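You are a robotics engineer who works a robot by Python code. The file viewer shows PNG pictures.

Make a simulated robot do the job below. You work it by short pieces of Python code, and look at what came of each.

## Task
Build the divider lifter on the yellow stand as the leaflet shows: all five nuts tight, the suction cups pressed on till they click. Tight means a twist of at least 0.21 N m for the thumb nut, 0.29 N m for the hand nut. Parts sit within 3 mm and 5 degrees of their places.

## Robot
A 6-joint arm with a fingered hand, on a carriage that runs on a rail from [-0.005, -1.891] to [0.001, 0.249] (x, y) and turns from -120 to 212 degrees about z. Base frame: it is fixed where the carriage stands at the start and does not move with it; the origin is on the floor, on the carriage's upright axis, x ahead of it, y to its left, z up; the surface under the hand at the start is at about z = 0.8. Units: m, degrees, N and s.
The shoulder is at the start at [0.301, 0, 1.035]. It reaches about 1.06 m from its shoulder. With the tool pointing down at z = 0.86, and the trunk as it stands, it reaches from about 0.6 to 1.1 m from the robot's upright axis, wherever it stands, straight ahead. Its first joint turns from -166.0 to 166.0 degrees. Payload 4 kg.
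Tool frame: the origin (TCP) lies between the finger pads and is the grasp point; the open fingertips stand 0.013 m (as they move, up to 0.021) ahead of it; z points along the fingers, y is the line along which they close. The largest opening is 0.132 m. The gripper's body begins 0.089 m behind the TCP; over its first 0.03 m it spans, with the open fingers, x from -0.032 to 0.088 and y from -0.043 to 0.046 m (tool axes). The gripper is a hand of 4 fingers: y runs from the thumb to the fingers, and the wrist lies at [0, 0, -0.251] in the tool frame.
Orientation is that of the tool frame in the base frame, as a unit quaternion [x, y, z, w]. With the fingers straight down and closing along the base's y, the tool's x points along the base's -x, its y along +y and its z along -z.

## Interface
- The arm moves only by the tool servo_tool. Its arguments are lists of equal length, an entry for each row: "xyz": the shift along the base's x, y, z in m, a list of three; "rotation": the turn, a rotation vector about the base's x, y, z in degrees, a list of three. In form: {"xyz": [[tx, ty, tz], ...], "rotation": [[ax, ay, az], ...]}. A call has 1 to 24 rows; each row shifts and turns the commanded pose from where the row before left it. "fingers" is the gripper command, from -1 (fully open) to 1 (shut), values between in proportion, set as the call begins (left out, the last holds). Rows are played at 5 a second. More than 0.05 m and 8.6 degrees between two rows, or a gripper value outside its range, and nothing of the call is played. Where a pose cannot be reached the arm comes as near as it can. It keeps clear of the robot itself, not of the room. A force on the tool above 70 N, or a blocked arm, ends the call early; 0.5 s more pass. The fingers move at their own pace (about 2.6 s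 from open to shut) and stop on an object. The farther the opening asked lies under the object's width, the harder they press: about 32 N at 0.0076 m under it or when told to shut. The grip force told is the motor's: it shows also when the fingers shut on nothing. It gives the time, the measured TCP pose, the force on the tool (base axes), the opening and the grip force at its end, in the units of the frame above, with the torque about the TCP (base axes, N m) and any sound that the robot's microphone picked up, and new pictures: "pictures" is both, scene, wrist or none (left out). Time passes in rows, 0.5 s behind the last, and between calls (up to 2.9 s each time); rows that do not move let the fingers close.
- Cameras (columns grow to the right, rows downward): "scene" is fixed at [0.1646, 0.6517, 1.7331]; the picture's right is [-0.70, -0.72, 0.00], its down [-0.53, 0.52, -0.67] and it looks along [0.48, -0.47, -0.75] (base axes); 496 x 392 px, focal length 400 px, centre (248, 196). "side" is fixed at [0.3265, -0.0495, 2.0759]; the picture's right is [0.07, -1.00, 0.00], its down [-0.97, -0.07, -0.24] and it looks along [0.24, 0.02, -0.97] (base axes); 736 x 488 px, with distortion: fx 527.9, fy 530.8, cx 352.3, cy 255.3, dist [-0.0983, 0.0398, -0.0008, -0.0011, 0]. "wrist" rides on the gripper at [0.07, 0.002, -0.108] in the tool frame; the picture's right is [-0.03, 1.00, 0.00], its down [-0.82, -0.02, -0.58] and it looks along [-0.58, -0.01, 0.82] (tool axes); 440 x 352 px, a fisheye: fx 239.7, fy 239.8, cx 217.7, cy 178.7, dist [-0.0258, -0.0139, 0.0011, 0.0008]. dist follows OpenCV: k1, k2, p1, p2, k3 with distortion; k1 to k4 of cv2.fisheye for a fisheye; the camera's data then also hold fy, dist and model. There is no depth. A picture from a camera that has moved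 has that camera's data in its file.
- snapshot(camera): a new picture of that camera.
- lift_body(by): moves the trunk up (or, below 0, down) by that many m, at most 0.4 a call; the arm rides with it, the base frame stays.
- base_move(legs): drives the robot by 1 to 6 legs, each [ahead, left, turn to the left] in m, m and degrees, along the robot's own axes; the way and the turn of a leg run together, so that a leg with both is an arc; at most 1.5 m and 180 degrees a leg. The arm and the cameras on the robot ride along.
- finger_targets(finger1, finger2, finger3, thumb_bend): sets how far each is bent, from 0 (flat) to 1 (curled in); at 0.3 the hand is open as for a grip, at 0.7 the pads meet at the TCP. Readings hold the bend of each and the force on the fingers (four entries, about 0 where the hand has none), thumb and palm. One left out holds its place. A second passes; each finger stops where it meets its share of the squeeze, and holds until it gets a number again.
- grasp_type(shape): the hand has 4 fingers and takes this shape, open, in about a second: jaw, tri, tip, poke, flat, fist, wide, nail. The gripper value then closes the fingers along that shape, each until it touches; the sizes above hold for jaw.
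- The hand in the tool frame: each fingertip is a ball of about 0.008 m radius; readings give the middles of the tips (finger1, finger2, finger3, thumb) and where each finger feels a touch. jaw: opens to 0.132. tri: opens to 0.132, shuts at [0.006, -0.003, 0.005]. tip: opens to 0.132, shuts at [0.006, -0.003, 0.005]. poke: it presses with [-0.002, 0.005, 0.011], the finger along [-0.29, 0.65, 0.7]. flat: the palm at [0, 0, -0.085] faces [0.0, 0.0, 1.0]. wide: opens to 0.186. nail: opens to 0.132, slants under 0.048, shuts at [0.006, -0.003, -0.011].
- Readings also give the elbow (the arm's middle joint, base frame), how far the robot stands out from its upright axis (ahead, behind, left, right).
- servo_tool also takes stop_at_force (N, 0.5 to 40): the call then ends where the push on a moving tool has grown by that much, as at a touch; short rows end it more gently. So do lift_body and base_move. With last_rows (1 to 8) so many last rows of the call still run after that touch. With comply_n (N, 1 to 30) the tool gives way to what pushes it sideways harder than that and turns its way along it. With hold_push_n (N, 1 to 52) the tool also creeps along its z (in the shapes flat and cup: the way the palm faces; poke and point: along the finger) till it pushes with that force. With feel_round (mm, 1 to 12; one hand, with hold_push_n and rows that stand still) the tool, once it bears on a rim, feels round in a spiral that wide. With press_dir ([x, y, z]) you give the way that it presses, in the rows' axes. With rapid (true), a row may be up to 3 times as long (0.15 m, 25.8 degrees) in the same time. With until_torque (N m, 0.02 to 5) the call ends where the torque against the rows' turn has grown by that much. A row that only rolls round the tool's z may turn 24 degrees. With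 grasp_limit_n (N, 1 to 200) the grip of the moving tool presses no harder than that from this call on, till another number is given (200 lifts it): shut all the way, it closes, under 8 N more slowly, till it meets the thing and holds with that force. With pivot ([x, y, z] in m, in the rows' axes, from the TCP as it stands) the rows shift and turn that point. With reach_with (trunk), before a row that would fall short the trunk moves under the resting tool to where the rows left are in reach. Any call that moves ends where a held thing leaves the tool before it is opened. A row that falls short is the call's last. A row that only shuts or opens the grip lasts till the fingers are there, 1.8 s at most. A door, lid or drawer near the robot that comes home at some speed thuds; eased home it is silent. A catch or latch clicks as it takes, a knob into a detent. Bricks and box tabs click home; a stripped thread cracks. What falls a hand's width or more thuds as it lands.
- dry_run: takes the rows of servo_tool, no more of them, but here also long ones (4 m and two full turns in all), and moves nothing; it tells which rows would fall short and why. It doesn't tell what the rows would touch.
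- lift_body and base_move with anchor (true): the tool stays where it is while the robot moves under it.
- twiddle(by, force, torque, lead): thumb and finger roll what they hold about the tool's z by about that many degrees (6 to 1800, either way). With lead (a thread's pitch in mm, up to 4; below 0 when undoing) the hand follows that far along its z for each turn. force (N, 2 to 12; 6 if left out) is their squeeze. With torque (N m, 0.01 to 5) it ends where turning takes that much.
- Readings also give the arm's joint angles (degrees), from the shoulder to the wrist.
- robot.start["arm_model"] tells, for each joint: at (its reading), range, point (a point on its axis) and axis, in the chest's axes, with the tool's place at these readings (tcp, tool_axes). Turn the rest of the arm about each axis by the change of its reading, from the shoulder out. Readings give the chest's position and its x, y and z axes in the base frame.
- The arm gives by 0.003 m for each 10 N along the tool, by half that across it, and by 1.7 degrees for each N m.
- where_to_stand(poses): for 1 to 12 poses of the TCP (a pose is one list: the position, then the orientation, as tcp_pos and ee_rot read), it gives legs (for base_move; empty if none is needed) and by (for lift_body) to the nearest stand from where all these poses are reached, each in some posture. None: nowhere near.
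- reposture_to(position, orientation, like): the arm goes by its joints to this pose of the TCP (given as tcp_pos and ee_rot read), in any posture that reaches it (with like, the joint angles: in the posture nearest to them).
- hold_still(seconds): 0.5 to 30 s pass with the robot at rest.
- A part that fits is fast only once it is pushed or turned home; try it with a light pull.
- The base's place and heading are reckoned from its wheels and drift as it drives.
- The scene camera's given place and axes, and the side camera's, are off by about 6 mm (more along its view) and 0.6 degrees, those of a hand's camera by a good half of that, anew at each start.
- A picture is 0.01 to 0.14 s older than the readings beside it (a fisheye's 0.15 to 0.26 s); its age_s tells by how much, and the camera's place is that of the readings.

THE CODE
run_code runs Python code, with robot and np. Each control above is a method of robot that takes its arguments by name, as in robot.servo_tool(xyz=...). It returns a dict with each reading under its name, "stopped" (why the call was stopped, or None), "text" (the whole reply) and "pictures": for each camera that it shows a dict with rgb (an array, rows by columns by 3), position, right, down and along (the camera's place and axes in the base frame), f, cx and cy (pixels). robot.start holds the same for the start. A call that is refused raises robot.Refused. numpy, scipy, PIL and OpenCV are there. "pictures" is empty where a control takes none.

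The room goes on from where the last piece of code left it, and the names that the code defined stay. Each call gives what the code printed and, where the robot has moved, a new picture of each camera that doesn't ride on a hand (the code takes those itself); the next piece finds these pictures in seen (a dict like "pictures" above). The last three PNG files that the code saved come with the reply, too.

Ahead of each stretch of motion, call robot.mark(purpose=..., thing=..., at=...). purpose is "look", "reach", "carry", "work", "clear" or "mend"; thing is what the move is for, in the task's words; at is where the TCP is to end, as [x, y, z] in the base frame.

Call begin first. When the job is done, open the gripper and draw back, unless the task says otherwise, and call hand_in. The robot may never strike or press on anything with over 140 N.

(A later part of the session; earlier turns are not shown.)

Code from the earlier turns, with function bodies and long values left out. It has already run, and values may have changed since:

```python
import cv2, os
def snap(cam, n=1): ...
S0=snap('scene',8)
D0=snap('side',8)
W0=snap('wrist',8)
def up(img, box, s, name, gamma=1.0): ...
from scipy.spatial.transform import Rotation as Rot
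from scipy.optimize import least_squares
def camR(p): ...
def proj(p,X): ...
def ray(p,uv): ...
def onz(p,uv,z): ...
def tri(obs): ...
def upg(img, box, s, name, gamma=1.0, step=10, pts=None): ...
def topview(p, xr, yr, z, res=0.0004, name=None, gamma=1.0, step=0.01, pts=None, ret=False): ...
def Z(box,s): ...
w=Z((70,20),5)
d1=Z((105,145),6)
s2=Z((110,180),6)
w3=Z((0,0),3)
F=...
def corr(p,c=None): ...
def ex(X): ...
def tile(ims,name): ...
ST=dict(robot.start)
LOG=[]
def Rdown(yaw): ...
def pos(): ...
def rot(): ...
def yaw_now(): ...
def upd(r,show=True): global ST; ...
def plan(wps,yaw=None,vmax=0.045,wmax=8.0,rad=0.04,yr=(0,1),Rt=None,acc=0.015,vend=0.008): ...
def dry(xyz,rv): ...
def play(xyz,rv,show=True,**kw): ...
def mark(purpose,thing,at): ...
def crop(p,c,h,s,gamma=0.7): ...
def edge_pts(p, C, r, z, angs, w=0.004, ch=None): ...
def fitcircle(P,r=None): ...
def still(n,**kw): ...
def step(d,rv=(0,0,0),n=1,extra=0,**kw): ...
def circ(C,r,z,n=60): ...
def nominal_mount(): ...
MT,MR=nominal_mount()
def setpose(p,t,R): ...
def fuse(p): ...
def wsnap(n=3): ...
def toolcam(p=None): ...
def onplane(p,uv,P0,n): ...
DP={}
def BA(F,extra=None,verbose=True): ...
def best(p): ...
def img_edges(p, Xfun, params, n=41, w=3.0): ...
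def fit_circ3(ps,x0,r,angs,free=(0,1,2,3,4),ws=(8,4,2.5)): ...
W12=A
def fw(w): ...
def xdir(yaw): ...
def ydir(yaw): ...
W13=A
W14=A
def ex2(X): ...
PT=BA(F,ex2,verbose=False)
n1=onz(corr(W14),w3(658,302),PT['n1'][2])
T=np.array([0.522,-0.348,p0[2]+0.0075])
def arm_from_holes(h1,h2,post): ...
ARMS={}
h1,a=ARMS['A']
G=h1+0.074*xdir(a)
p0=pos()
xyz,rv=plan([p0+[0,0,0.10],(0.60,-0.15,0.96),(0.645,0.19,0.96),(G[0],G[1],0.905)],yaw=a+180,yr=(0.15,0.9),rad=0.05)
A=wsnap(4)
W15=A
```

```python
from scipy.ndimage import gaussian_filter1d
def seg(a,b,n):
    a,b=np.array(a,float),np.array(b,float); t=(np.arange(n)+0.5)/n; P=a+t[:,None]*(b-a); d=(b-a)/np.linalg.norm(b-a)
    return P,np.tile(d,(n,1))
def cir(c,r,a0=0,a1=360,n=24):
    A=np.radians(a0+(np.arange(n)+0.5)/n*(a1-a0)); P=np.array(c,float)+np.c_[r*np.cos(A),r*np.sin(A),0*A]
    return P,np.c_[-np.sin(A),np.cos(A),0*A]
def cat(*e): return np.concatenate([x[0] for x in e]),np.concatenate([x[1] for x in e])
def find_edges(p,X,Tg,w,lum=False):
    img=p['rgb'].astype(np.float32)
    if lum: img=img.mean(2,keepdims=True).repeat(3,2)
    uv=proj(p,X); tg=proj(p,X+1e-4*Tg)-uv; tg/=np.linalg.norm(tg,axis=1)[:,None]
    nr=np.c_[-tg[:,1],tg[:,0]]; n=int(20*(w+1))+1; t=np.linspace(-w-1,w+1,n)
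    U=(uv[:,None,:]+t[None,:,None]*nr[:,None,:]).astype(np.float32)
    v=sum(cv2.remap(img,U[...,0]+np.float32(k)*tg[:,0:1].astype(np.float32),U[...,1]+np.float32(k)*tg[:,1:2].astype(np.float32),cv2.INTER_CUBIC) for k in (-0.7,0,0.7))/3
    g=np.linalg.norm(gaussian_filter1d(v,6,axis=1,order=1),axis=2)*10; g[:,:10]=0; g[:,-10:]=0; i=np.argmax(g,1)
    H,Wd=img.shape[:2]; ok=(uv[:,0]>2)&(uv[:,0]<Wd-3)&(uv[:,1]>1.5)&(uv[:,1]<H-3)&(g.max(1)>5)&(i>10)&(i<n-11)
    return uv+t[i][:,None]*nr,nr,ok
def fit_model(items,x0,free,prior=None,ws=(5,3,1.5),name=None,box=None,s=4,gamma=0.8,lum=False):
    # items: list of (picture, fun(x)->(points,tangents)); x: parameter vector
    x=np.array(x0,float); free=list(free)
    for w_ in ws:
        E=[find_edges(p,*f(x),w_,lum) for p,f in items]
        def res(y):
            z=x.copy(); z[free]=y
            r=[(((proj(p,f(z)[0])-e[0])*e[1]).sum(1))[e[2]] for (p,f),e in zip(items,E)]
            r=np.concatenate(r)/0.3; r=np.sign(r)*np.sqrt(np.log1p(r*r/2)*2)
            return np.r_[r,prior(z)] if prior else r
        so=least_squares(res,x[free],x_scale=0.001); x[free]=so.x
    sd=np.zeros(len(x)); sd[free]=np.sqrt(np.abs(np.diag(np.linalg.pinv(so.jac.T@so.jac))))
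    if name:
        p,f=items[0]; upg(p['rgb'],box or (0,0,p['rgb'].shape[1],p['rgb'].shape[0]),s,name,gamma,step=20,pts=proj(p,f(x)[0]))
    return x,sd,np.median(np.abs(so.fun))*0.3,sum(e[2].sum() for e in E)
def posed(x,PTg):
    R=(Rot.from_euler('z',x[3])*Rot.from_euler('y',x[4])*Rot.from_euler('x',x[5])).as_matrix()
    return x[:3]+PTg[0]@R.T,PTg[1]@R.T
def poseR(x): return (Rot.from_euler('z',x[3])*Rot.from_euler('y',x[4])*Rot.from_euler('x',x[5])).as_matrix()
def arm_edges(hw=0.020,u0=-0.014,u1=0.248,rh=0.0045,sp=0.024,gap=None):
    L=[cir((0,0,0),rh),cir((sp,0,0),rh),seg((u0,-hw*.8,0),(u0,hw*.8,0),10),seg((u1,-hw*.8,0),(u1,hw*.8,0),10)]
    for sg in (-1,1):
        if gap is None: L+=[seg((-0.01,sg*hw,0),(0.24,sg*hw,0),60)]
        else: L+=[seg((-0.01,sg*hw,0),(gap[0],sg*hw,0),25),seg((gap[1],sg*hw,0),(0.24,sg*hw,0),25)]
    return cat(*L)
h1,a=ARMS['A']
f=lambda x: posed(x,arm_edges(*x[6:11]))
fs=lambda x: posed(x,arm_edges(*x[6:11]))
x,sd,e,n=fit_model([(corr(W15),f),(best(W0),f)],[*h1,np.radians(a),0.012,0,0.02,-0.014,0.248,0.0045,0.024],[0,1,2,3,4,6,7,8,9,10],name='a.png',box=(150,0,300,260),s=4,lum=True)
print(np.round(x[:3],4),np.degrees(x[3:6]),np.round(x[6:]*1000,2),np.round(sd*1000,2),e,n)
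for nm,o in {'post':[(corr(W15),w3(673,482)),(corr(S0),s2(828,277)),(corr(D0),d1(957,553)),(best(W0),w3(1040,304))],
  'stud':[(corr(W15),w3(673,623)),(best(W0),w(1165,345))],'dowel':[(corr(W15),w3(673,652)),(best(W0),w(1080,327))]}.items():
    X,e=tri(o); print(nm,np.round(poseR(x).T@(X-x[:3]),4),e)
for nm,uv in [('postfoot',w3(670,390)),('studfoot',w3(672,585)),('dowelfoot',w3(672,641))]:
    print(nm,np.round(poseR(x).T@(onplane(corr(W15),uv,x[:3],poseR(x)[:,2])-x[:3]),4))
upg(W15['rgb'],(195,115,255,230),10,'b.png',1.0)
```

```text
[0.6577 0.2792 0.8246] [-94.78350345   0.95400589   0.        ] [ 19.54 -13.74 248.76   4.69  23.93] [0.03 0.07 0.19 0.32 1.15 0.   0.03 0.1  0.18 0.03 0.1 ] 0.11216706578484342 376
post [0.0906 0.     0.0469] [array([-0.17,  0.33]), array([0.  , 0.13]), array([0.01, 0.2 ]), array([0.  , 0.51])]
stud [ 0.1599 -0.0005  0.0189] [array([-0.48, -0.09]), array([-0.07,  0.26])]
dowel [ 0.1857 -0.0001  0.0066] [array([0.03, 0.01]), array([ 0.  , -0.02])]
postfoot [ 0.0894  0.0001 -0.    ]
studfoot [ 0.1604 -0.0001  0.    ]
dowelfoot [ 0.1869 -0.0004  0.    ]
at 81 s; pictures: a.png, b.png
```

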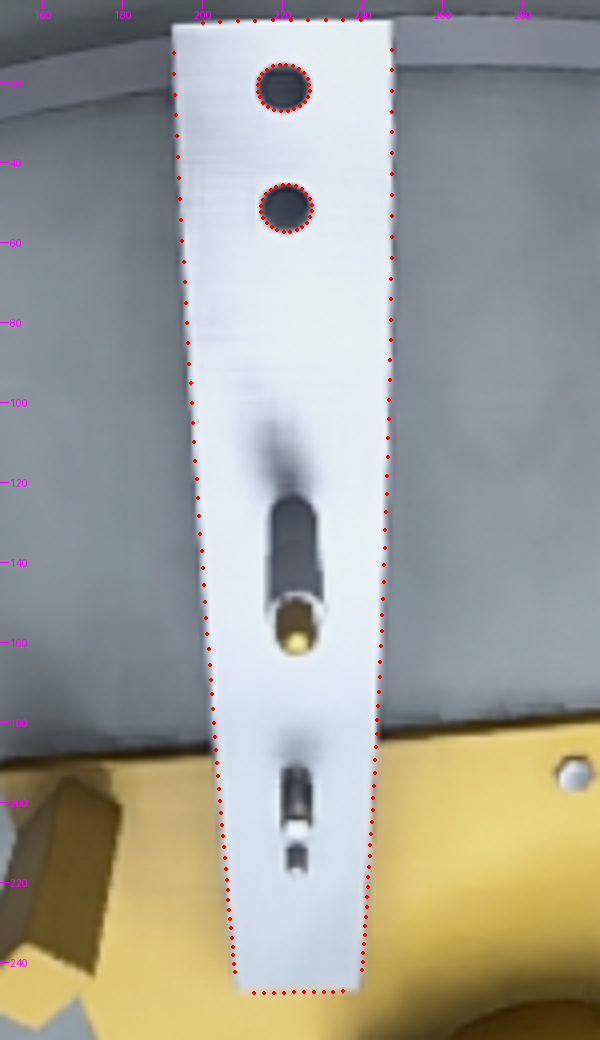

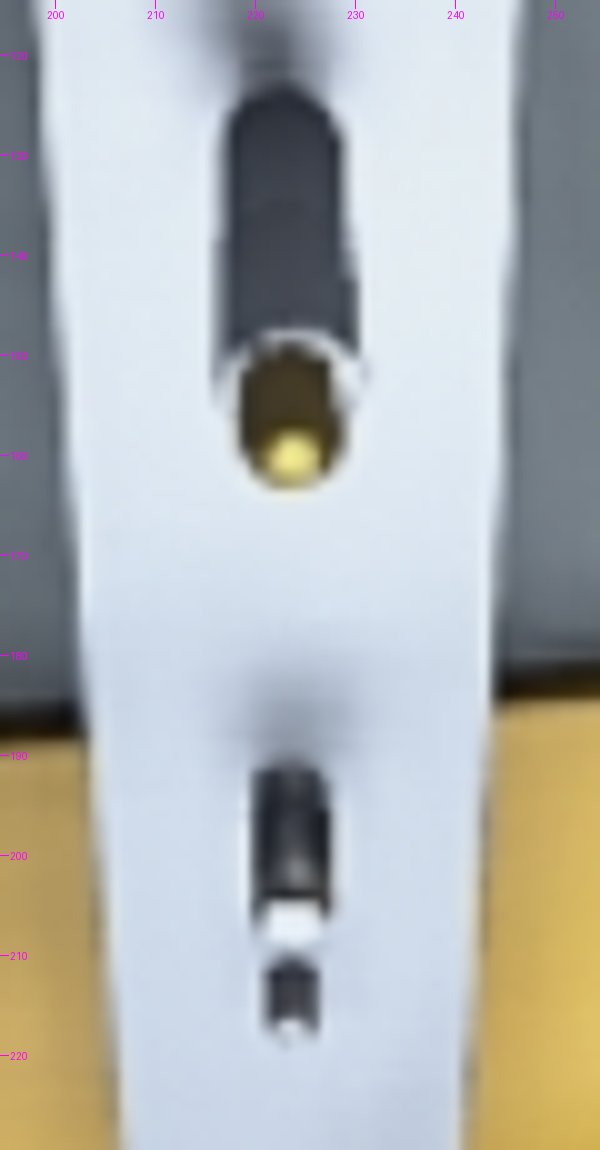

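```python
AD=[0.0196,-0.0138,0.2487,0.0047,0.024]
def grip_arm(x,u=0.074,dz=0.0,force=20):
    G=x[:3]+poseR(x)@[u,0,0]; G[2]+=dz; yw=np.degrees(x[3])+180; yw+=360*np.round((yaw_now()-yw)/360)
    mark('reach','arm',G)
    xyz,rv=plan([G+[0,0,0.04],G],yaw=yw,yr=(0,0.5),vmax=0.015 if ST['width']>0.08 else 0.025,vend=0.003); play(xyz,rv,fingers=fw(0.056)); print(ST['finger forces'])
    if ST['stopped']: return
    still(5,fingers=1,grasp_limit_n=force); print(ST['fingertips'],ST['finger forces'])
def arm_in_hand(p,x0=None,name='a.png'):
    x0=[0.074,0,0,np.pi,0,np.pi] if x0 is None else x0
    f=lambda x: posed(x,cat(arm_edges(*AD,gap=(0.035,0.125))))
    x,sd,e,n=fit_model([(toolcam(p),f)],x0,[0,1,2,3,4],ws=(9,5,3,1.5),name=name,box=(100,0,340,330),s=3,lum=True)
    print('hole1 in tool',np.round(x[:3],4),'yaw %.2f pitch %.2f'%(np.degrees(x[3])-180,np.degrees(x[4])),np.round(sd[:5]*1000,2),round(e,2),n)
    return x
XA=x
grip_arm(XA)
A=wsnap(3); xh=arm_in_hand(A)
```

```text
t 82.5 pos [0.6505, 0.2065, 0.8249] yaw 85.1 tilt [-0.2 -0.1] F [0.5, -1.1, 0.6] T [0.0, -0.01, 0.02] w 0.0595 g 0.1 stop None
   | joints allow a turn about the tool's z of: [130.0, -210.0]
[0.0, 0.1, 0.0, 0.1, 0.0, 0.0]
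t 84.7 pos [0.6505, 0.2065, 0.8246] yaw 85.1 tilt [-0.2  0.1] F [-0.3, -0.3, -0.2] T [0.0, 0.03, -0.01] w 0.0344 g 19.8 stop None
   | mean force: [0.22, 0.02, -0.07]
   | touch: [[0.0179, 0.0196, 0.0043], [-0.0181, 0.0194, 0.0049], [-0.0182, -0.0198, 0.0044], [0.0182, -0.0198, 0.0049]]
   | joints allow a turn about the tool's z of: [130.0, -210.0]
[[0.0184, 0.0237, 0.0051], [-0.0174, 0.0247, 0.0043], [-0.0179, -0.0248, 0.0053], [0.0181, -0.0253, 0.0053]] [19.0, 17.4, 17.5, 0.0, 18.5, 0.1]
hole1 in tool [ 0.0732 -0.0008 -0.0007] yaw -0.35 pitch -1.07 [0.04 0.02 0.1  0.31 0.81] 0.19 156
at 85 s; pictures: scene, side, a.png
```

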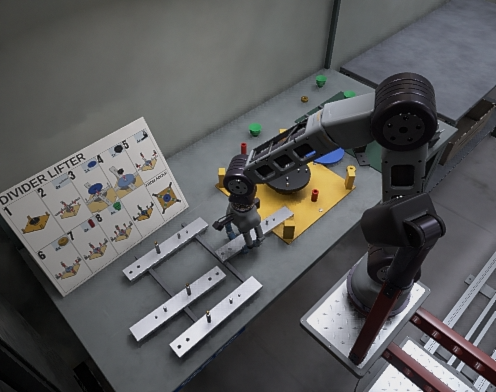

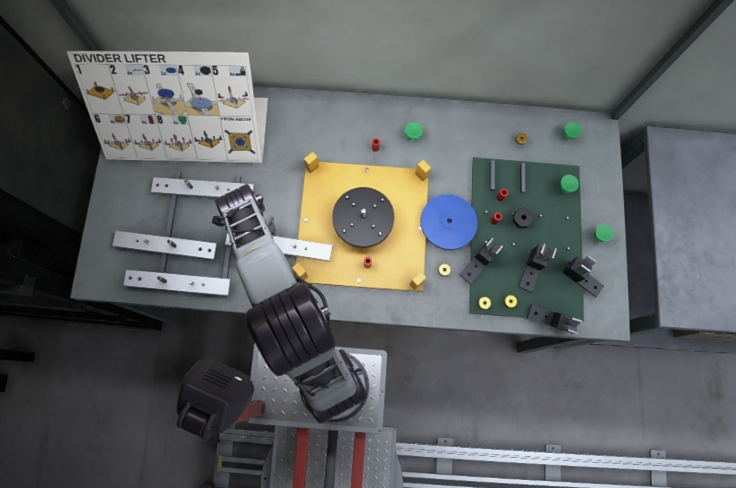

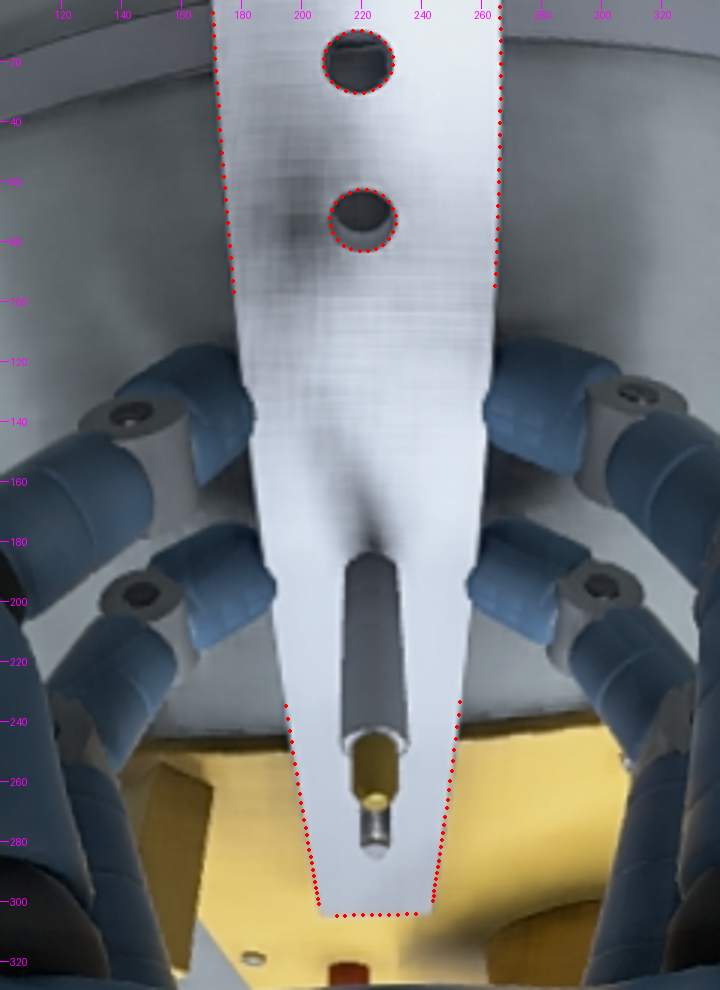

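```python
HC=PT['stud'][:2].copy()
pins={k:(PT[k+'_i'],PT[k+'_o']) for k in ('mm','mp','pm','pp')}
allp=np.array([p for v in pins.values() for p in v]); HC=allp[:,:2].mean(0); HZ=allp[:,2].mean()-0.012
DIRS={'pp':45,'mp':135,'mm':225,'pm':315}
HY=np.mean([(np.degrees(np.arctan2(*(pins[k][1][:2]-HC)[::-1]))-DIRS[k]+180)%360-180 for k in pins]); print(HC,HZ,HY)
for k in ('pp','mm','pm'): print(k,np.degrees(np.arctan2(*(PT['post_'+k][:2]-HC)[::-1])),np.linalg.norm(PT['post_'+k][:2]-HC))
mark('carry','arm',[*(HC+0.11*xdir(225)[:2]),0.881])
step((0,0,0.02),n=3,extra=2); print(ST['finger forces'])
A=wsnap(2); xh=arm_in_hand(A,xh)
```

```text
[ 0.7193682  -0.04252689] 0.8690179634458317 -0.08583835269415374
pp 44.807457839925846 0.19834296523343198
mm -135.10101437233132 0.19938905220482062
pm -45.05953886333021 0.2004405800654625
t 85.8 pos [0.6515, 0.2068, 0.8437] yaw 85.2 tilt [-0.2  0.3] F [0.1, 0.6, -3.0] T [0.17, -0.04, -0.01] w 0.0344 g 20.2 stop None
   | mean force: [0.3, 0.18, -3.79]
   | touch: [[0.0183, 0.0199, 0.0056], [-0.0188, 0.0209, 0.0052], [-0.0179, -0.02, 0.0054], [0.0173, -0.0202, 0.0055]]
   | joints allow a turn about the tool's z of: [130.0, -210.0]
[19.2, 17.1, 17.4, 0.0, 19.1, 0.1]
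hole1 in tool [ 0.0731 -0.0007 -0.0019] yaw -0.26 pitch -1.97 [0.04 0.02 0.11 0.35 0.79] 0.26 157
at 86 s; pictures: scene, side, a.png
```

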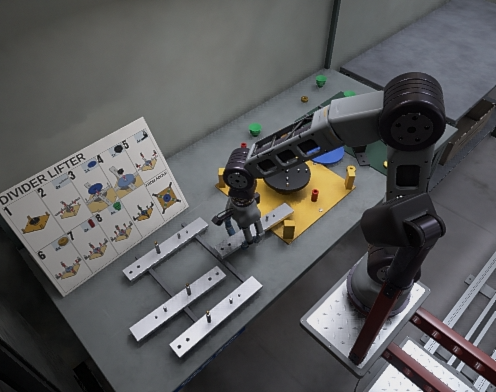

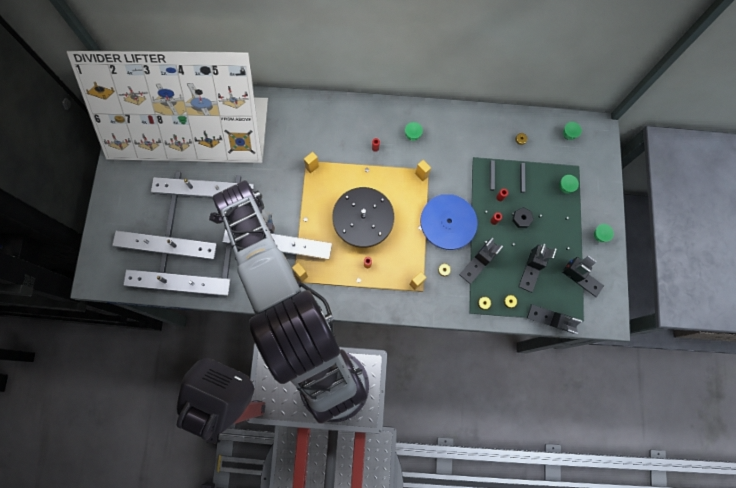

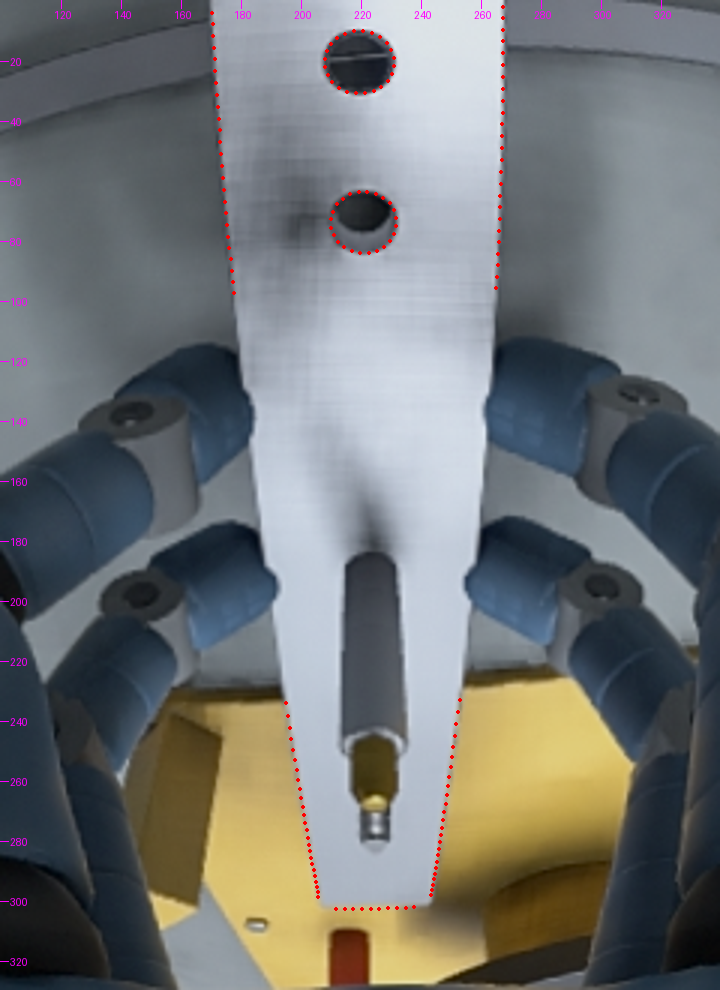

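```python
def tool_for(xh,P,Robj):
    Rt=Robj@poseR(xh).T; t=np.array(P)-Rt@xh[:3]
    return t,Rot.from_matrix(Rt)
def yaw_of(R,near):
    x=R.as_matrix()[:,0]; y=np.degrees(np.arctan2(x[1],x[0])); return y+360*np.round((near-y)/360)
def Rz(d): return Rot.from_euler('z',d,degrees=True).as_matrix()
def arm_target(k,dz,pitch=0.0):
    a=DIRS[k]+HY
    return np.r_[HC+0.036*xdir(a)[:2],HZ+0.012+dz],Rz(a)@Rot.from_euler('y',pitch,degrees=True).as_matrix()
t,R=tool_for(xh,*arm_target('mm',0.012+0.008)); print(t,yaw_of(R,45))
p0=pos()
xyz,rv=plan([p0+[0,0,0.105],[0.635,0.0,0.95],t+[0,0,0.045],t],yaw=yaw_of(R,45),Rt=R,yr=(0.25,0.85),vmax=0.035,vend=0.003)
print(dry(xyz,rv)['text']); play(xyz,rv); print(ST['finger forces'])
A=wsnap(4); xh=arm_in_hand(A,xh); upg(A['rgb'],(180,0,260,100),10,'b.png',0.7,pts=proj(corr(A),[pins['mm'][0],pins['mm'][1]]))
```

```text
[ 0.64238814 -0.1198073   0.90166253] 44.65520858700474
every row is in reach
fingertips at the last pose, as now bent (base frame): [[0.672, -0.125, 0.896], [0.647, -0.151, 0.897], [0.612, -0.115, 0.897], [0.637, -0.09, 0.896]]
t 89.4 pos [0.6428, -0.1196, 0.9011] yaw 44.6 tilt [-1.3 -1.6] F [-0.4, -0.1, -3.7] T [0.09, -0.1, -0.02] w 0.0344 g 19.8 stop None
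   | touch: [[0.0182, 0.0201, 0.0045], [-0.0178, 0.0199, 0.0049], [-0.0176, -0.0198, 0.0049], [0.0178, -0.0199, 0.0049]]
   | joints allow a turn about the tool's z of: [140.0, -200.0]
[19.1, 16.9, 17.2, 0.0, 18.8, 0.0]
hole1 in tool [ 0.0731 -0.0006 -0.0032] yaw -0.33 pitch -2.97 [0.03 0.02 0.11 0.26 0.64] 0.11 157
at 89 s; pictures: scene, side, a.png, b.png
```

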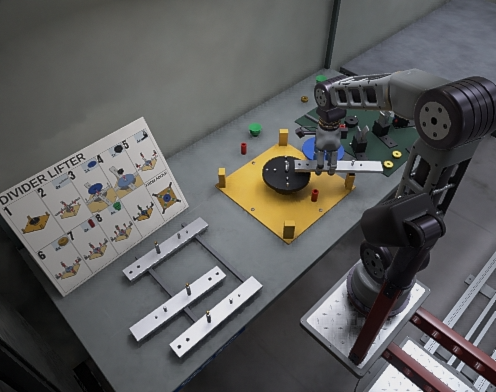

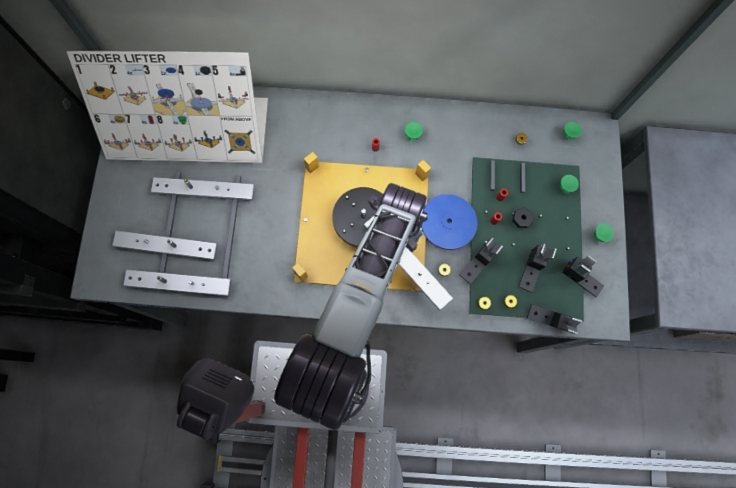

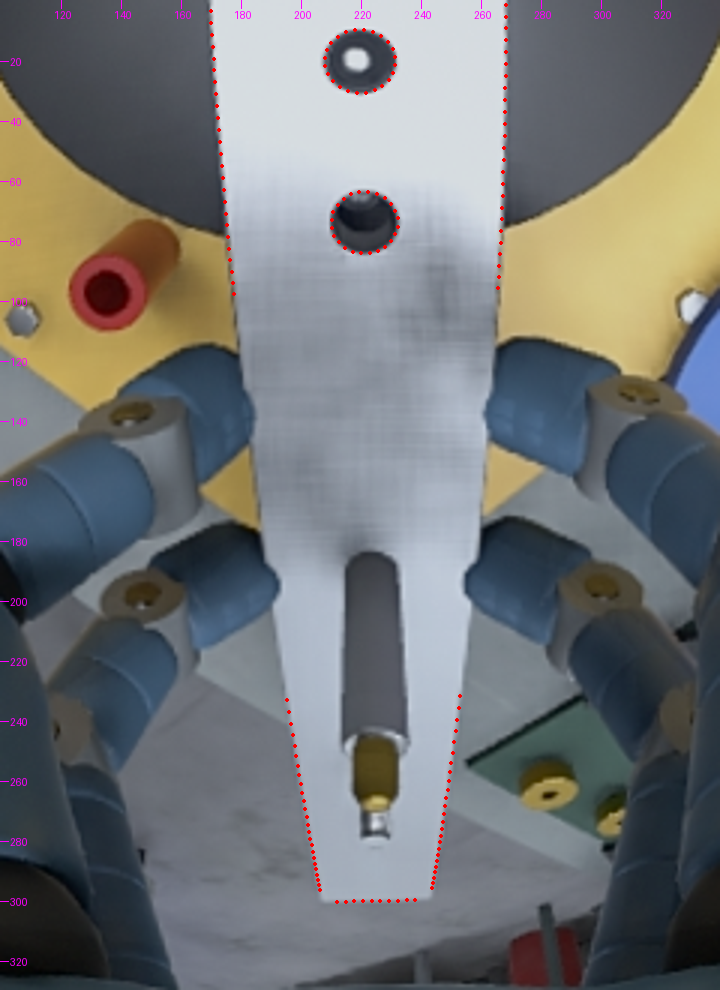

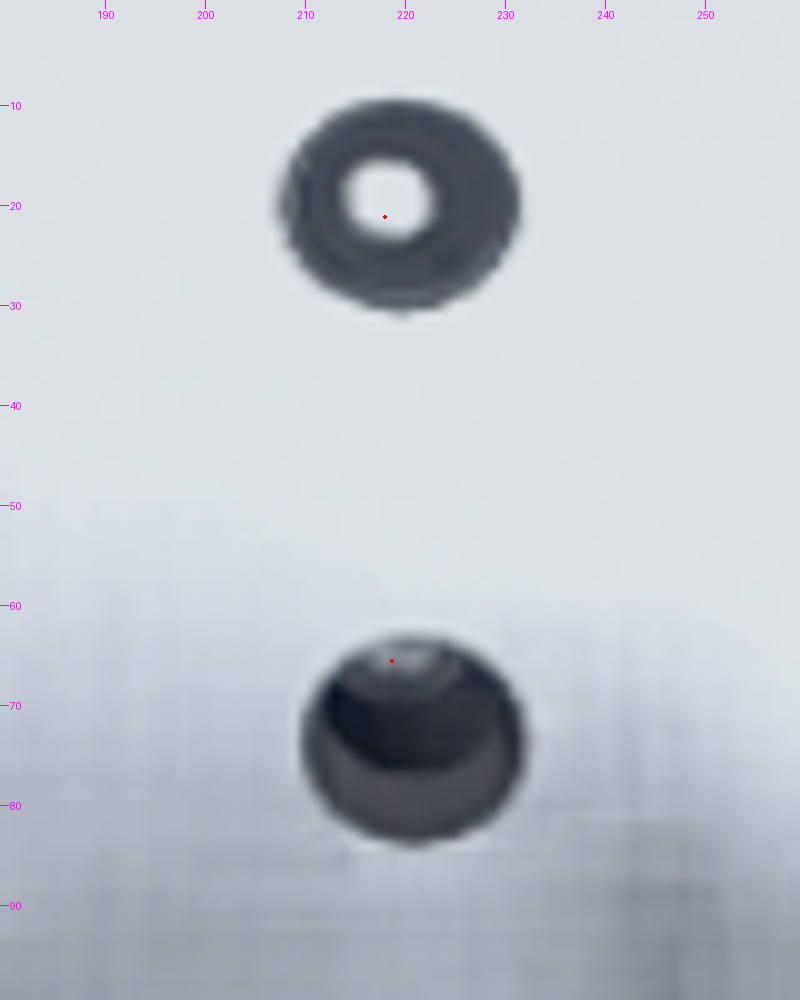

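```python
def obj_world(p,xh): return p['tcp']+p['R']@xh[:3], p['R']@poseR(xh)
def blob(p,uv,r=6,bright=True):
    g=p['rgb'].astype(float).mean(2); u,v=uv
    for it in range(3):
        Y,X=np.mgrid[0:g.shape[0],0:g.shape[1]]; m=(X-u)**2+(Y-v)**2<=r*r
        vals=g[m] if bright else -g[m]; lo,hi=np.percentile(vals,15),np.percentile(vals,95); wgt=np.clip((vals-lo)/(hi-lo)*2-0.5,0,1)
        u,v=(X[m]*wgt).sum()/wgt.sum(),(Y[m]*wgt).sum()/wgt.sum()
    return np.array([u,v])
uv=blob(A,(218.3,19.3),7); P1=onz(corr(A),uv,HZ+0.012); P2=onz(corr(A),(219.8,64.5),HZ+0.012)
Ph,Ro=obj_world(A,xh); print(uv,P1,P2,'hole',Ph,'bottom',Ph-0.012*Ro[:,2],'arm yaw',np.degrees(np.arctan2(Ro[1,0],Ro[0,0])),'pitch',np.degrees(np.arcsin(-Ro[2,0])),'pins dir',np.degrees(np.arctan2(*(P2-P1)[1::-1])))
def seat_arm(k,xh,P1,last=0.003):
    P,Ro=arm_target(k,0.012+0.003); P[:2]=P1[:2]
    t,R=tool_for(xh,P,Ro); mark('carry','arm',t-[0,0,0.015])
    xyz,rv=plan([t],yaw=yaw_of(R,yaw_now()),Rt=R,vmax=0.003,wmax=0.6); 
    n=6; xyz=np.r_[xyz,[[0,0,-(0.015-last)/n]]*n]; rv=np.r_[rv,np.zeros((n,3))]
    return play(xyz,rv,stop_at_force=7)
seat_arm('mm',xh,P1)
A=wsnap(3); xh=arm_in_hand(A,xh); upg(A['rgb'],(180,0,260,100),8,'b.png',0.7)
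Ph,Ro=obj_world(A,xh); print('hole',Ph,'arm yaw',np.degrees(np.arctan2(Ro[1,0],Ro[0,0])),'pitch',np.degrees(np.arcsin(-Ro[2,0])))
```

```text
[218.39825578  19.3675782 ] [ 0.6947052  -0.0675246   0.88101796] [ 0.67773128 -0.08450775  0.88101796] hole [ 0.6945463  -0.06814338  0.90157117] bottom [ 0.69470337 -0.06804821  0.88957258] arm yaw -135.0773458480597 pitch 0.8519114879724407 pins dir -134.98443075185557
t 91.4 pos [0.6431, -0.12, 0.8849] yaw 44.6 tilt [-1.8 -2.2] F [0.6, -0.5, -3.7] T [0.14, -0.1, -0.01] w 0.0344 g 19.5 stop None
   | touch: [[0.0182, 0.0201, 0.0054], [-0.0181, 0.0201, 0.0052], [-0.0177, -0.0199, 0.0052], [0.0179, -0.0196, 0.0051]]
   | joints allow a turn about the tool's z of: [140.0, -200.0]
hole1 in tool [ 0.0731 -0.0006 -0.0033] yaw -0.31 pitch -3.01 [0.03 0.02 0.1  0.26 0.63] 0.1 157
hole [ 0.69494351 -0.06780925  0.88359706] arm yaw -135.0684435814076 pitch 0.11786269200087462
at 91 s; pictures: scene, side, a.png, b.png
```

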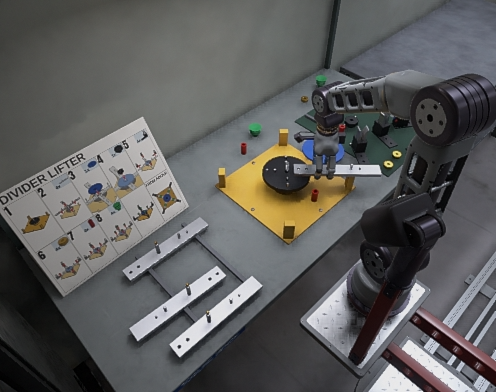

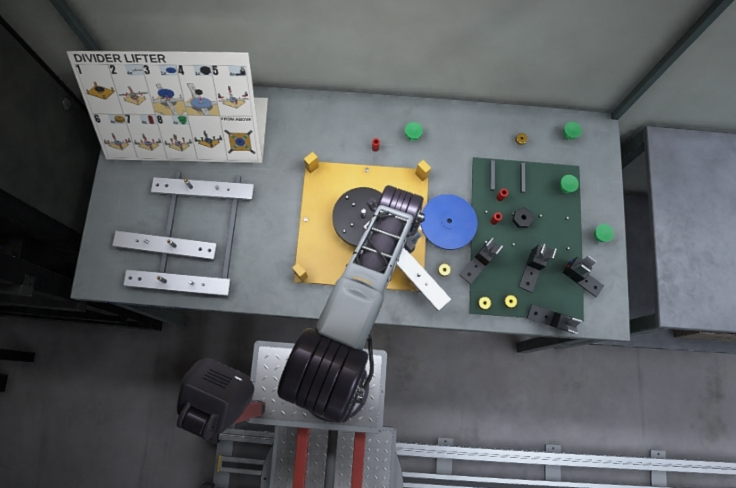

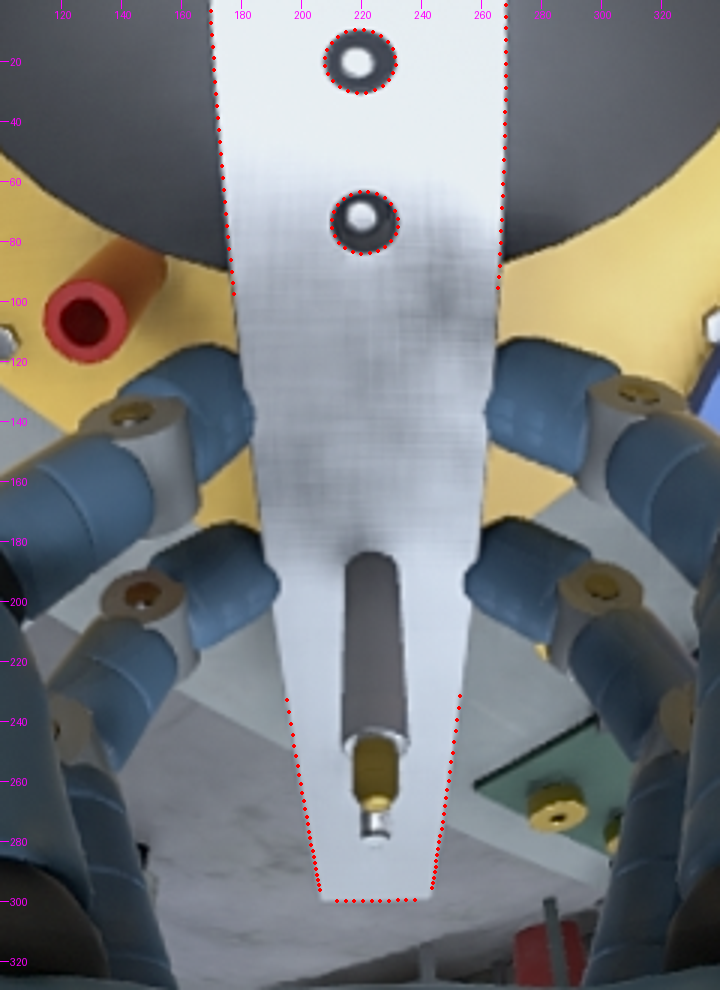

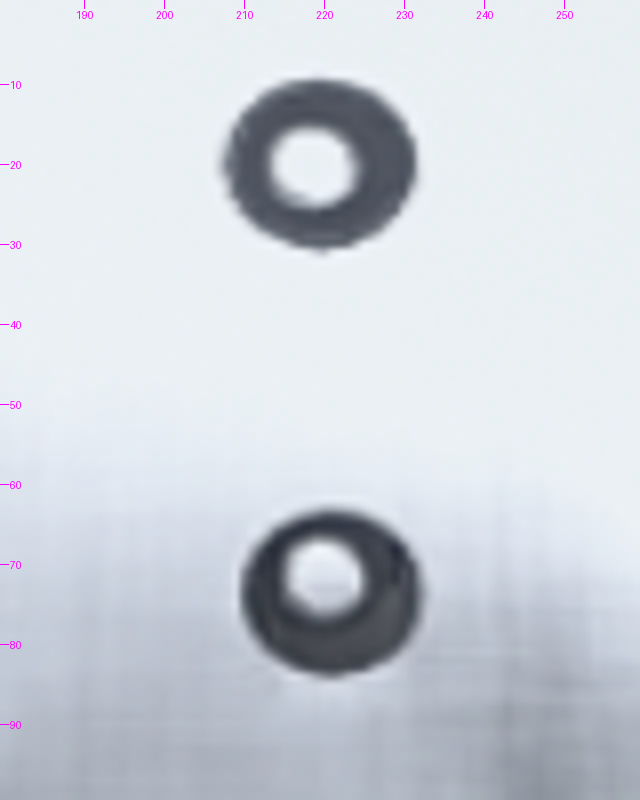

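```python
mark('work','arm',pos()-[0,0,0.003])
step((0,0,-0.003),n=2,extra=4,hold_push_n=8)
A=wsnap(3); xh=arm_in_hand(A,xh); upg(A['rgb'],(180,0,260,100),8,'b.png',0.7)
Ph,Ro=obj_world(A,xh); print('hole',Ph,'arm yaw',np.degrees(np.arctan2(Ro[1,0],Ro[0,0])),'pitch',np.degrees(np.arcsin(-Ro[2,0])))
```

```text
t 92.8 pos [0.643, -0.119, 0.8818] yaw 44.7 tilt [-2.1 -2.4] F [-0.7, 0.6, 4.1] T [0.08, -0.08, -0.03] w 0.0359 g 20.4 stop None
   | mean force: [-1.35, 0.46, 5.59]
   | touch: [[0.0177, 0.0199, 0.005], [-0.0172, 0.0198, 0.0049], [-0.0177, -0.0208, 0.005], [0.0183, -0.0202, 0.0038]]
   | joints allow a turn about the tool's z of: [140.0, -200.0]
hole1 in tool [ 0.0731 -0.0004 -0.004 ] yaw -0.25 pitch -3.09 [0.03 0.02 0.1  0.25 0.63] 0.1 157
hole [ 0.69507463 -0.0677168   0.88267037] arm yaw -135.07652495948085 pitch -0.0927496533094103
at 93 s; pictures: scene, side, a.png, b.png
```

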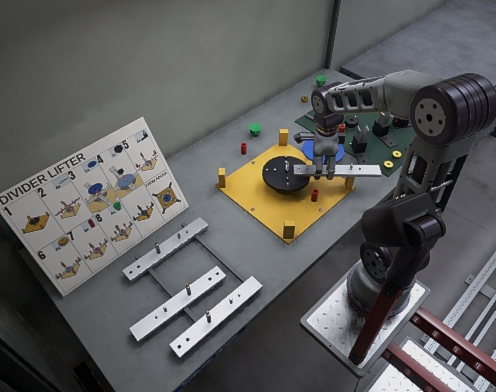

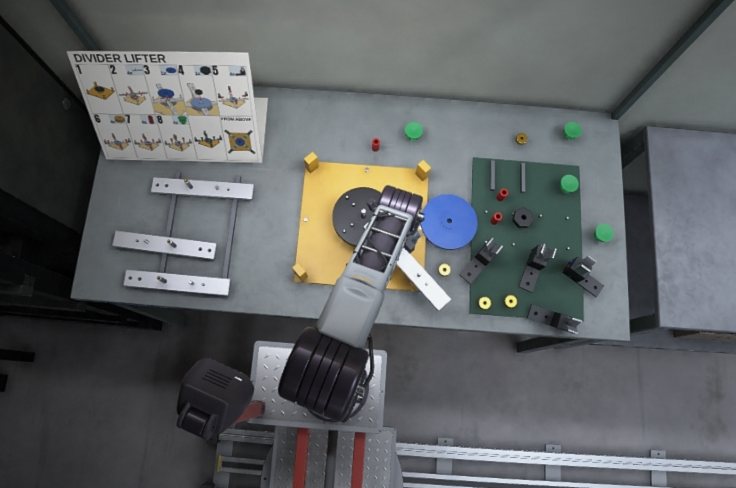

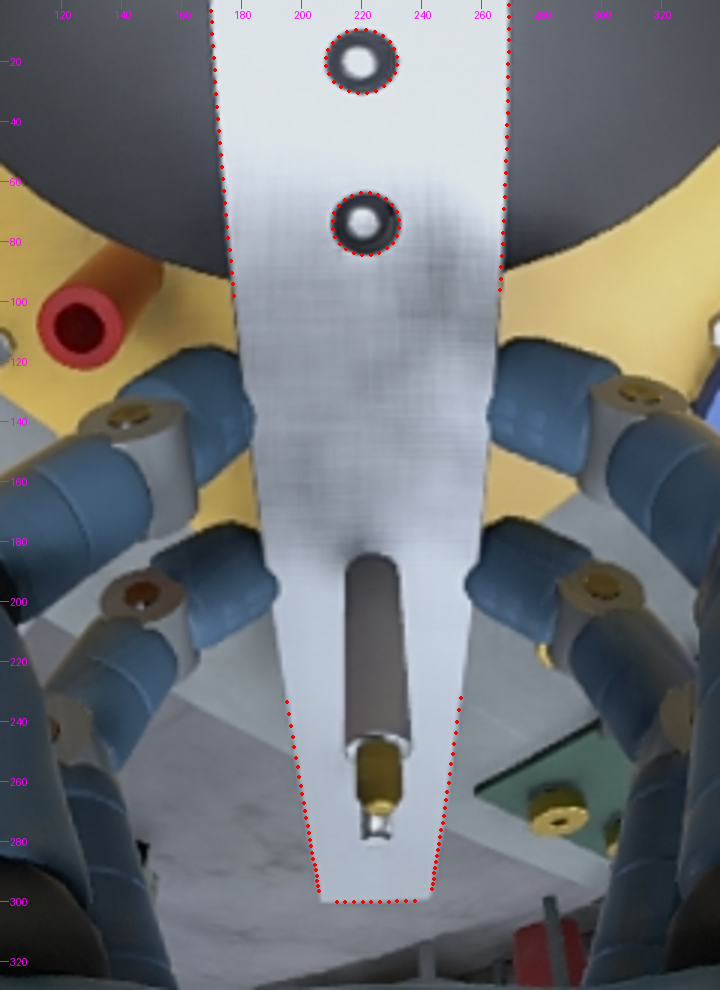

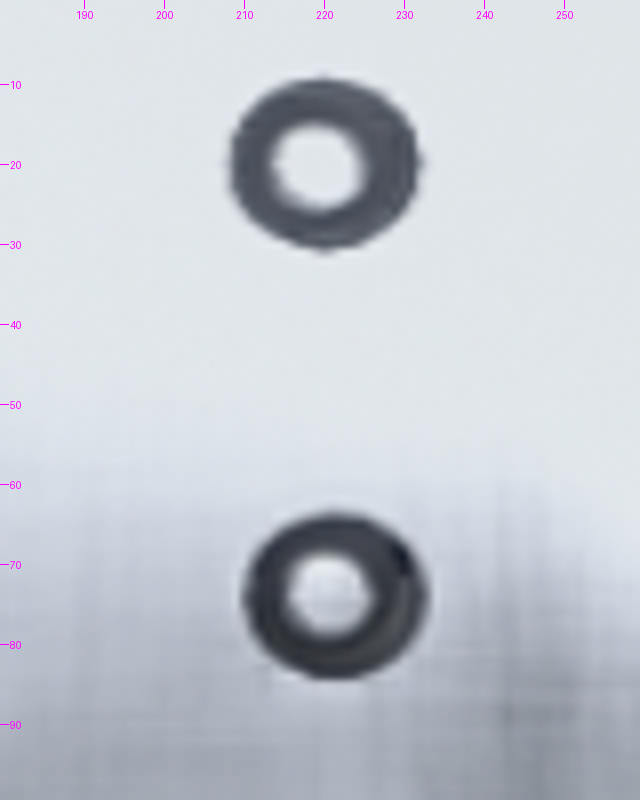

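```python
def release_and_go(thing,wps,yaw,nxt,at,wopen=0.056,up=0.085,yr=(0.2,0.9),nopen=2,**kw):
    mark('clear',thing,pos()+[0,0,up]); still(nopen,fingers=fw(wopen)); print(ST['finger forces'])
    mark('reach',nxt,at); p0=pos()
    xyz,rv=plan([p0+[0,0,up]]+wps,yaw=yaw,yr=yr,rad=kw.pop('rad',0.025),vend=0.004)
    t=dry(xyz,rv)['text'].split('\n')[0]; print(t)
    if 'every row' in t: play(xyz,rv,**kw)
def arm_on_rails(k,p):
    h1,a=ARMS[k]; f=lambda x: posed(x,arm_edges(*AD))
    x,sd,e,n=fit_model([(corr(p),f)],[*h1,np.radians(a),0,0],[0,1,2,3,4],name='a.png',s=3,lum=True,prior=lambda z:[(z[2]-0.8250)/0.0007])
    print(np.round(x[:3],4),np.round(np.degrees(x[3:6]),2),np.round(sd*1000,2),round(e,2),n); return x
h1,a=ARMS['D']; G=h1+0.074*xdir(a); G[2]=0.8235
release_and_go('arm',[(G[0]-0.01,G[1]-0.03,0.965),(G[0],G[1],0.90)],a+180,'arm',G)
A=wsnap(6); XD=arm_on_rails('D',A); W16=A
```

```text
t 95.2 pos [0.643, -0.1191, 0.8821] yaw 44.7 tilt [-2.3 -2.7] F [0.1, -0.2, -0.3] T [-0.03, -0.03, 0.03] w 0.0555 g 0.1 stop None
   | mean force: [-0.04, -0.01, -0.38]
   | joints allow a turn about the tool's z of: [140.0, -200.0]
[0.0, 0.0, 0.1, 0.0, 0.0, 0.0]
every row is in reach
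t 99.1 pos [0.781, 0.4141, 0.8961] yaw 90.2 tilt [-0.5  0.3] F [0.5, 0.2, -1.5] T [0.02, 0.01, 0.02] w 0.0557 g 0.0 stop None
   | joints allow a turn about the tool's z of: [130.0, -210.0]
[0.7834 0.4854 0.822 ] [-90.39   2.51   0.  ] [0.06 0.1  0.39 0.54 1.76 0.  ] 0.3 157
at 99 s; pictures: scene, side, a.png
```

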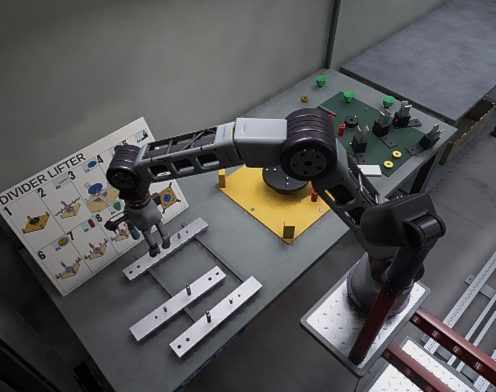

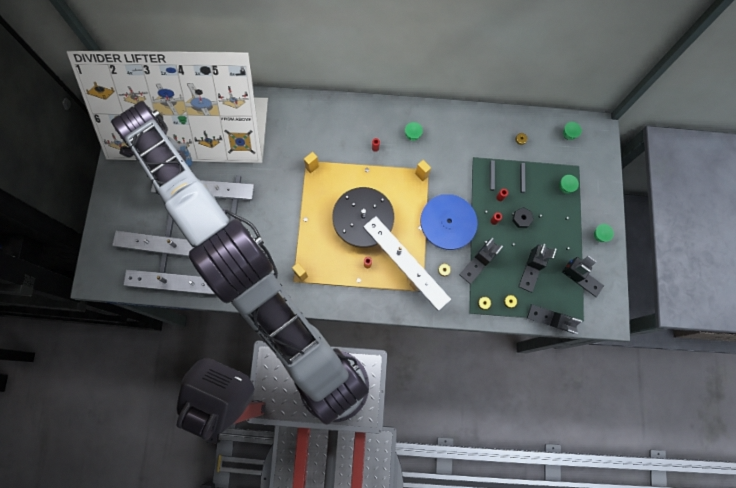

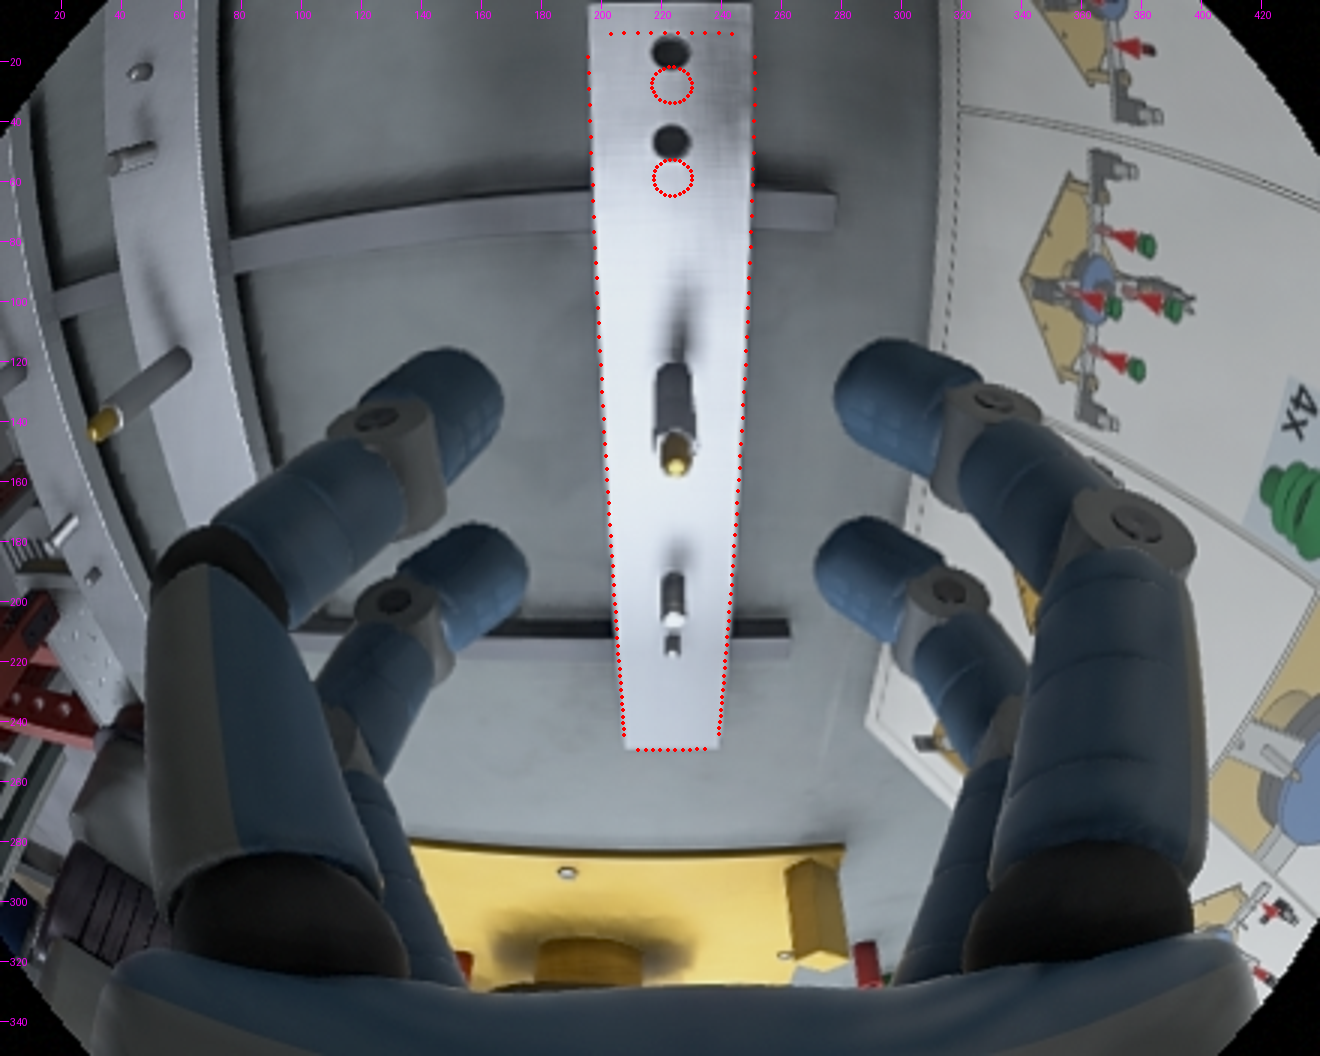

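```python
def rawtcp(p): 
    R=p['camR0']@MR.T; return p['position0']-R@MT, np.degrees(R[:2,2])
print(rawtcp(W16),W16['tcp0'],np.degrees(W16['R0'][:2,2]))
s_=robot.snapshot(camera='wrist'); print(s_['text'], s_['taken'])
upd(robot.hold_still(seconds=0.5))
A=wsnap(3); print(rawtcp(A),A['tcp0']); W16=A
print(onz(corr(A),[blob(A,w3(670,52),8,False),blob(A,w3(671,142),8,False)],0.825),PT['D_h1'])
AM=robot.start['arm_model']
def fk(j,chest):
    T=np.eye(4)
    for i in range(7):
        ax=np.array(AM['axis'][i],float)
        if np.linalg.norm(ax)<0.5: continue
        R=Rot.from_rotvec(ax/np.linalg.norm(ax)*np.radians(j[i]-AM['at'][i])).as_matrix(); p=np.array(AM['point'][i])
        M=np.eye(4); M[:3,:3]=R; M[:3,3]=p-R@p; T=T@M
    return T[:3,:3]@AM['tcp']+T[:3,3]+chest, T[:3,:3]@np.array(AM['tool_axes']).T
for r in LOG[::4]+LOG[-2:]:
    t,R=fk(r['joint angles'],np.array(r['chest position'])); print(r['clock'],r['tcp_pos'],np.round((t-r['tcp_pos'])*1000,1),r['chest position'],r['robot x, y, heading'])
```

```text
(array([0.78234168, 0.41450991, 0.89541071]), array([-0.4985041 ,  0.44154668])) [0.781  0.4141 0.8961] [-0.48657256  0.32289372]
taken 
t 99.6 pos [0.7809, 0.4141, 0.8965] yaw 90.2 tilt [-0.5  0.5] F [0.3, -1.5, 0.4] T [0.03, 0.0, 0.01] w 0.0557 g 0.1 stop None
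   | mean force: [-0.13, -0.21, -0.04]
(array([0.7822716 , 0.41447641, 0.89570175]), array([-0.42652349,  0.52903525])) [0.7809 0.4141 0.8965]
[[0.78164998 0.49078691 0.825     ]
 [0.78149252 0.46718784 0.825     ]] [0.77996957 0.48897424 0.82479865]
1.7 [0.625, -0.0124, 1.0113] [-1.  -0.1  0.2] [0.3176, 0.0004, 0.9463] [0.0026, 0.0029, 0.0]
8.5 [0.7539, -0.1557, 0.8146] [0.8 1.  0.5] [0.3177, 0.0004, 0.9463] [0.0026, 0.0029, 0.0]
18.7 [0.7497, -0.1823, 0.8176] [-0.1  0.2  0.5] [0.3177, 0.0004, 0.9463] [0.0026, 0.0029, 0.0]
27.1 [0.7487, -0.2315, 0.8631] [-0.4  0.4  1.1] [0.3177, 0.0004, 0.9463] [0.0026, 0.0029, 0.0]
33.7 [0.7521, -0.2333, 0.8215] [0.5 0.1 0.2] [0.3177, 0.0004, 0.9463] [0.0026, 0.0029, 0.0]
40.6 [0.8696, -0.2578, 0.9262] [0.1 0.3 0.4] [0.3177, 0.0004, 0.9463] [0.0026, 0.0029, 0.0]
46.6 [0.9259, -0.2562, 0.8354] [ 1.2 -0.   1.2] [0.3177, 0.0004, 0.9463] [0.0026, 0.0029, 0.0]
55.3 [0.5552, -0.247, 0.8149] [-0.6  0.4  0.2] [0.3176, 0.0004, 0.9463] [0.0026, 0.0029, 0.0]
61.6 [0.5451, -0.4081, 0.8206] [-0.5  0.7  0. ] [0.3177, 0.0004, 0.9463] [0.0026, 0.0029, 0.0]
69.6 [0.5208, -0.1858, 0.8142] [-1.1  0.1  1.7] [0.3194, 0.0003, 0.8911] [0.0026, 0.0029, 0.0]
75.7 [0.5215, -0.3505, 0.8211] [-0.2  0.5  0.2] [0.3193, 0.0003, 0.8911] [0.0026, 0.0029, 0.0]
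84.7 [0.6505, 0.2065, 0.8246] [-0.5 -0.9 -0.3] [0.3194, 0.0003, 0.891] [0.0026, 0.0029, 0.0]
92.8 [0.643, -0.119, 0.8818] [-0.6 -0.4  1.6] [0.3193, 0.0003, 0.8911] [0.0026, 0.0029, 0.0]
99.1 [0.781, 0.4141, 0.8961] [-0.9  0.5  0.8] [0.3194, 0.0003, 0.891] [0.0026, 0.0029, 0.0]
99.6 [0.7809, 0.4141, 0.8965] [-0.9  0.4  0.9] [0.3194, 0.0003, 0.8911] [0.0026, 0.0029, 0.0]
at 100 s; pictures: scene, side
```

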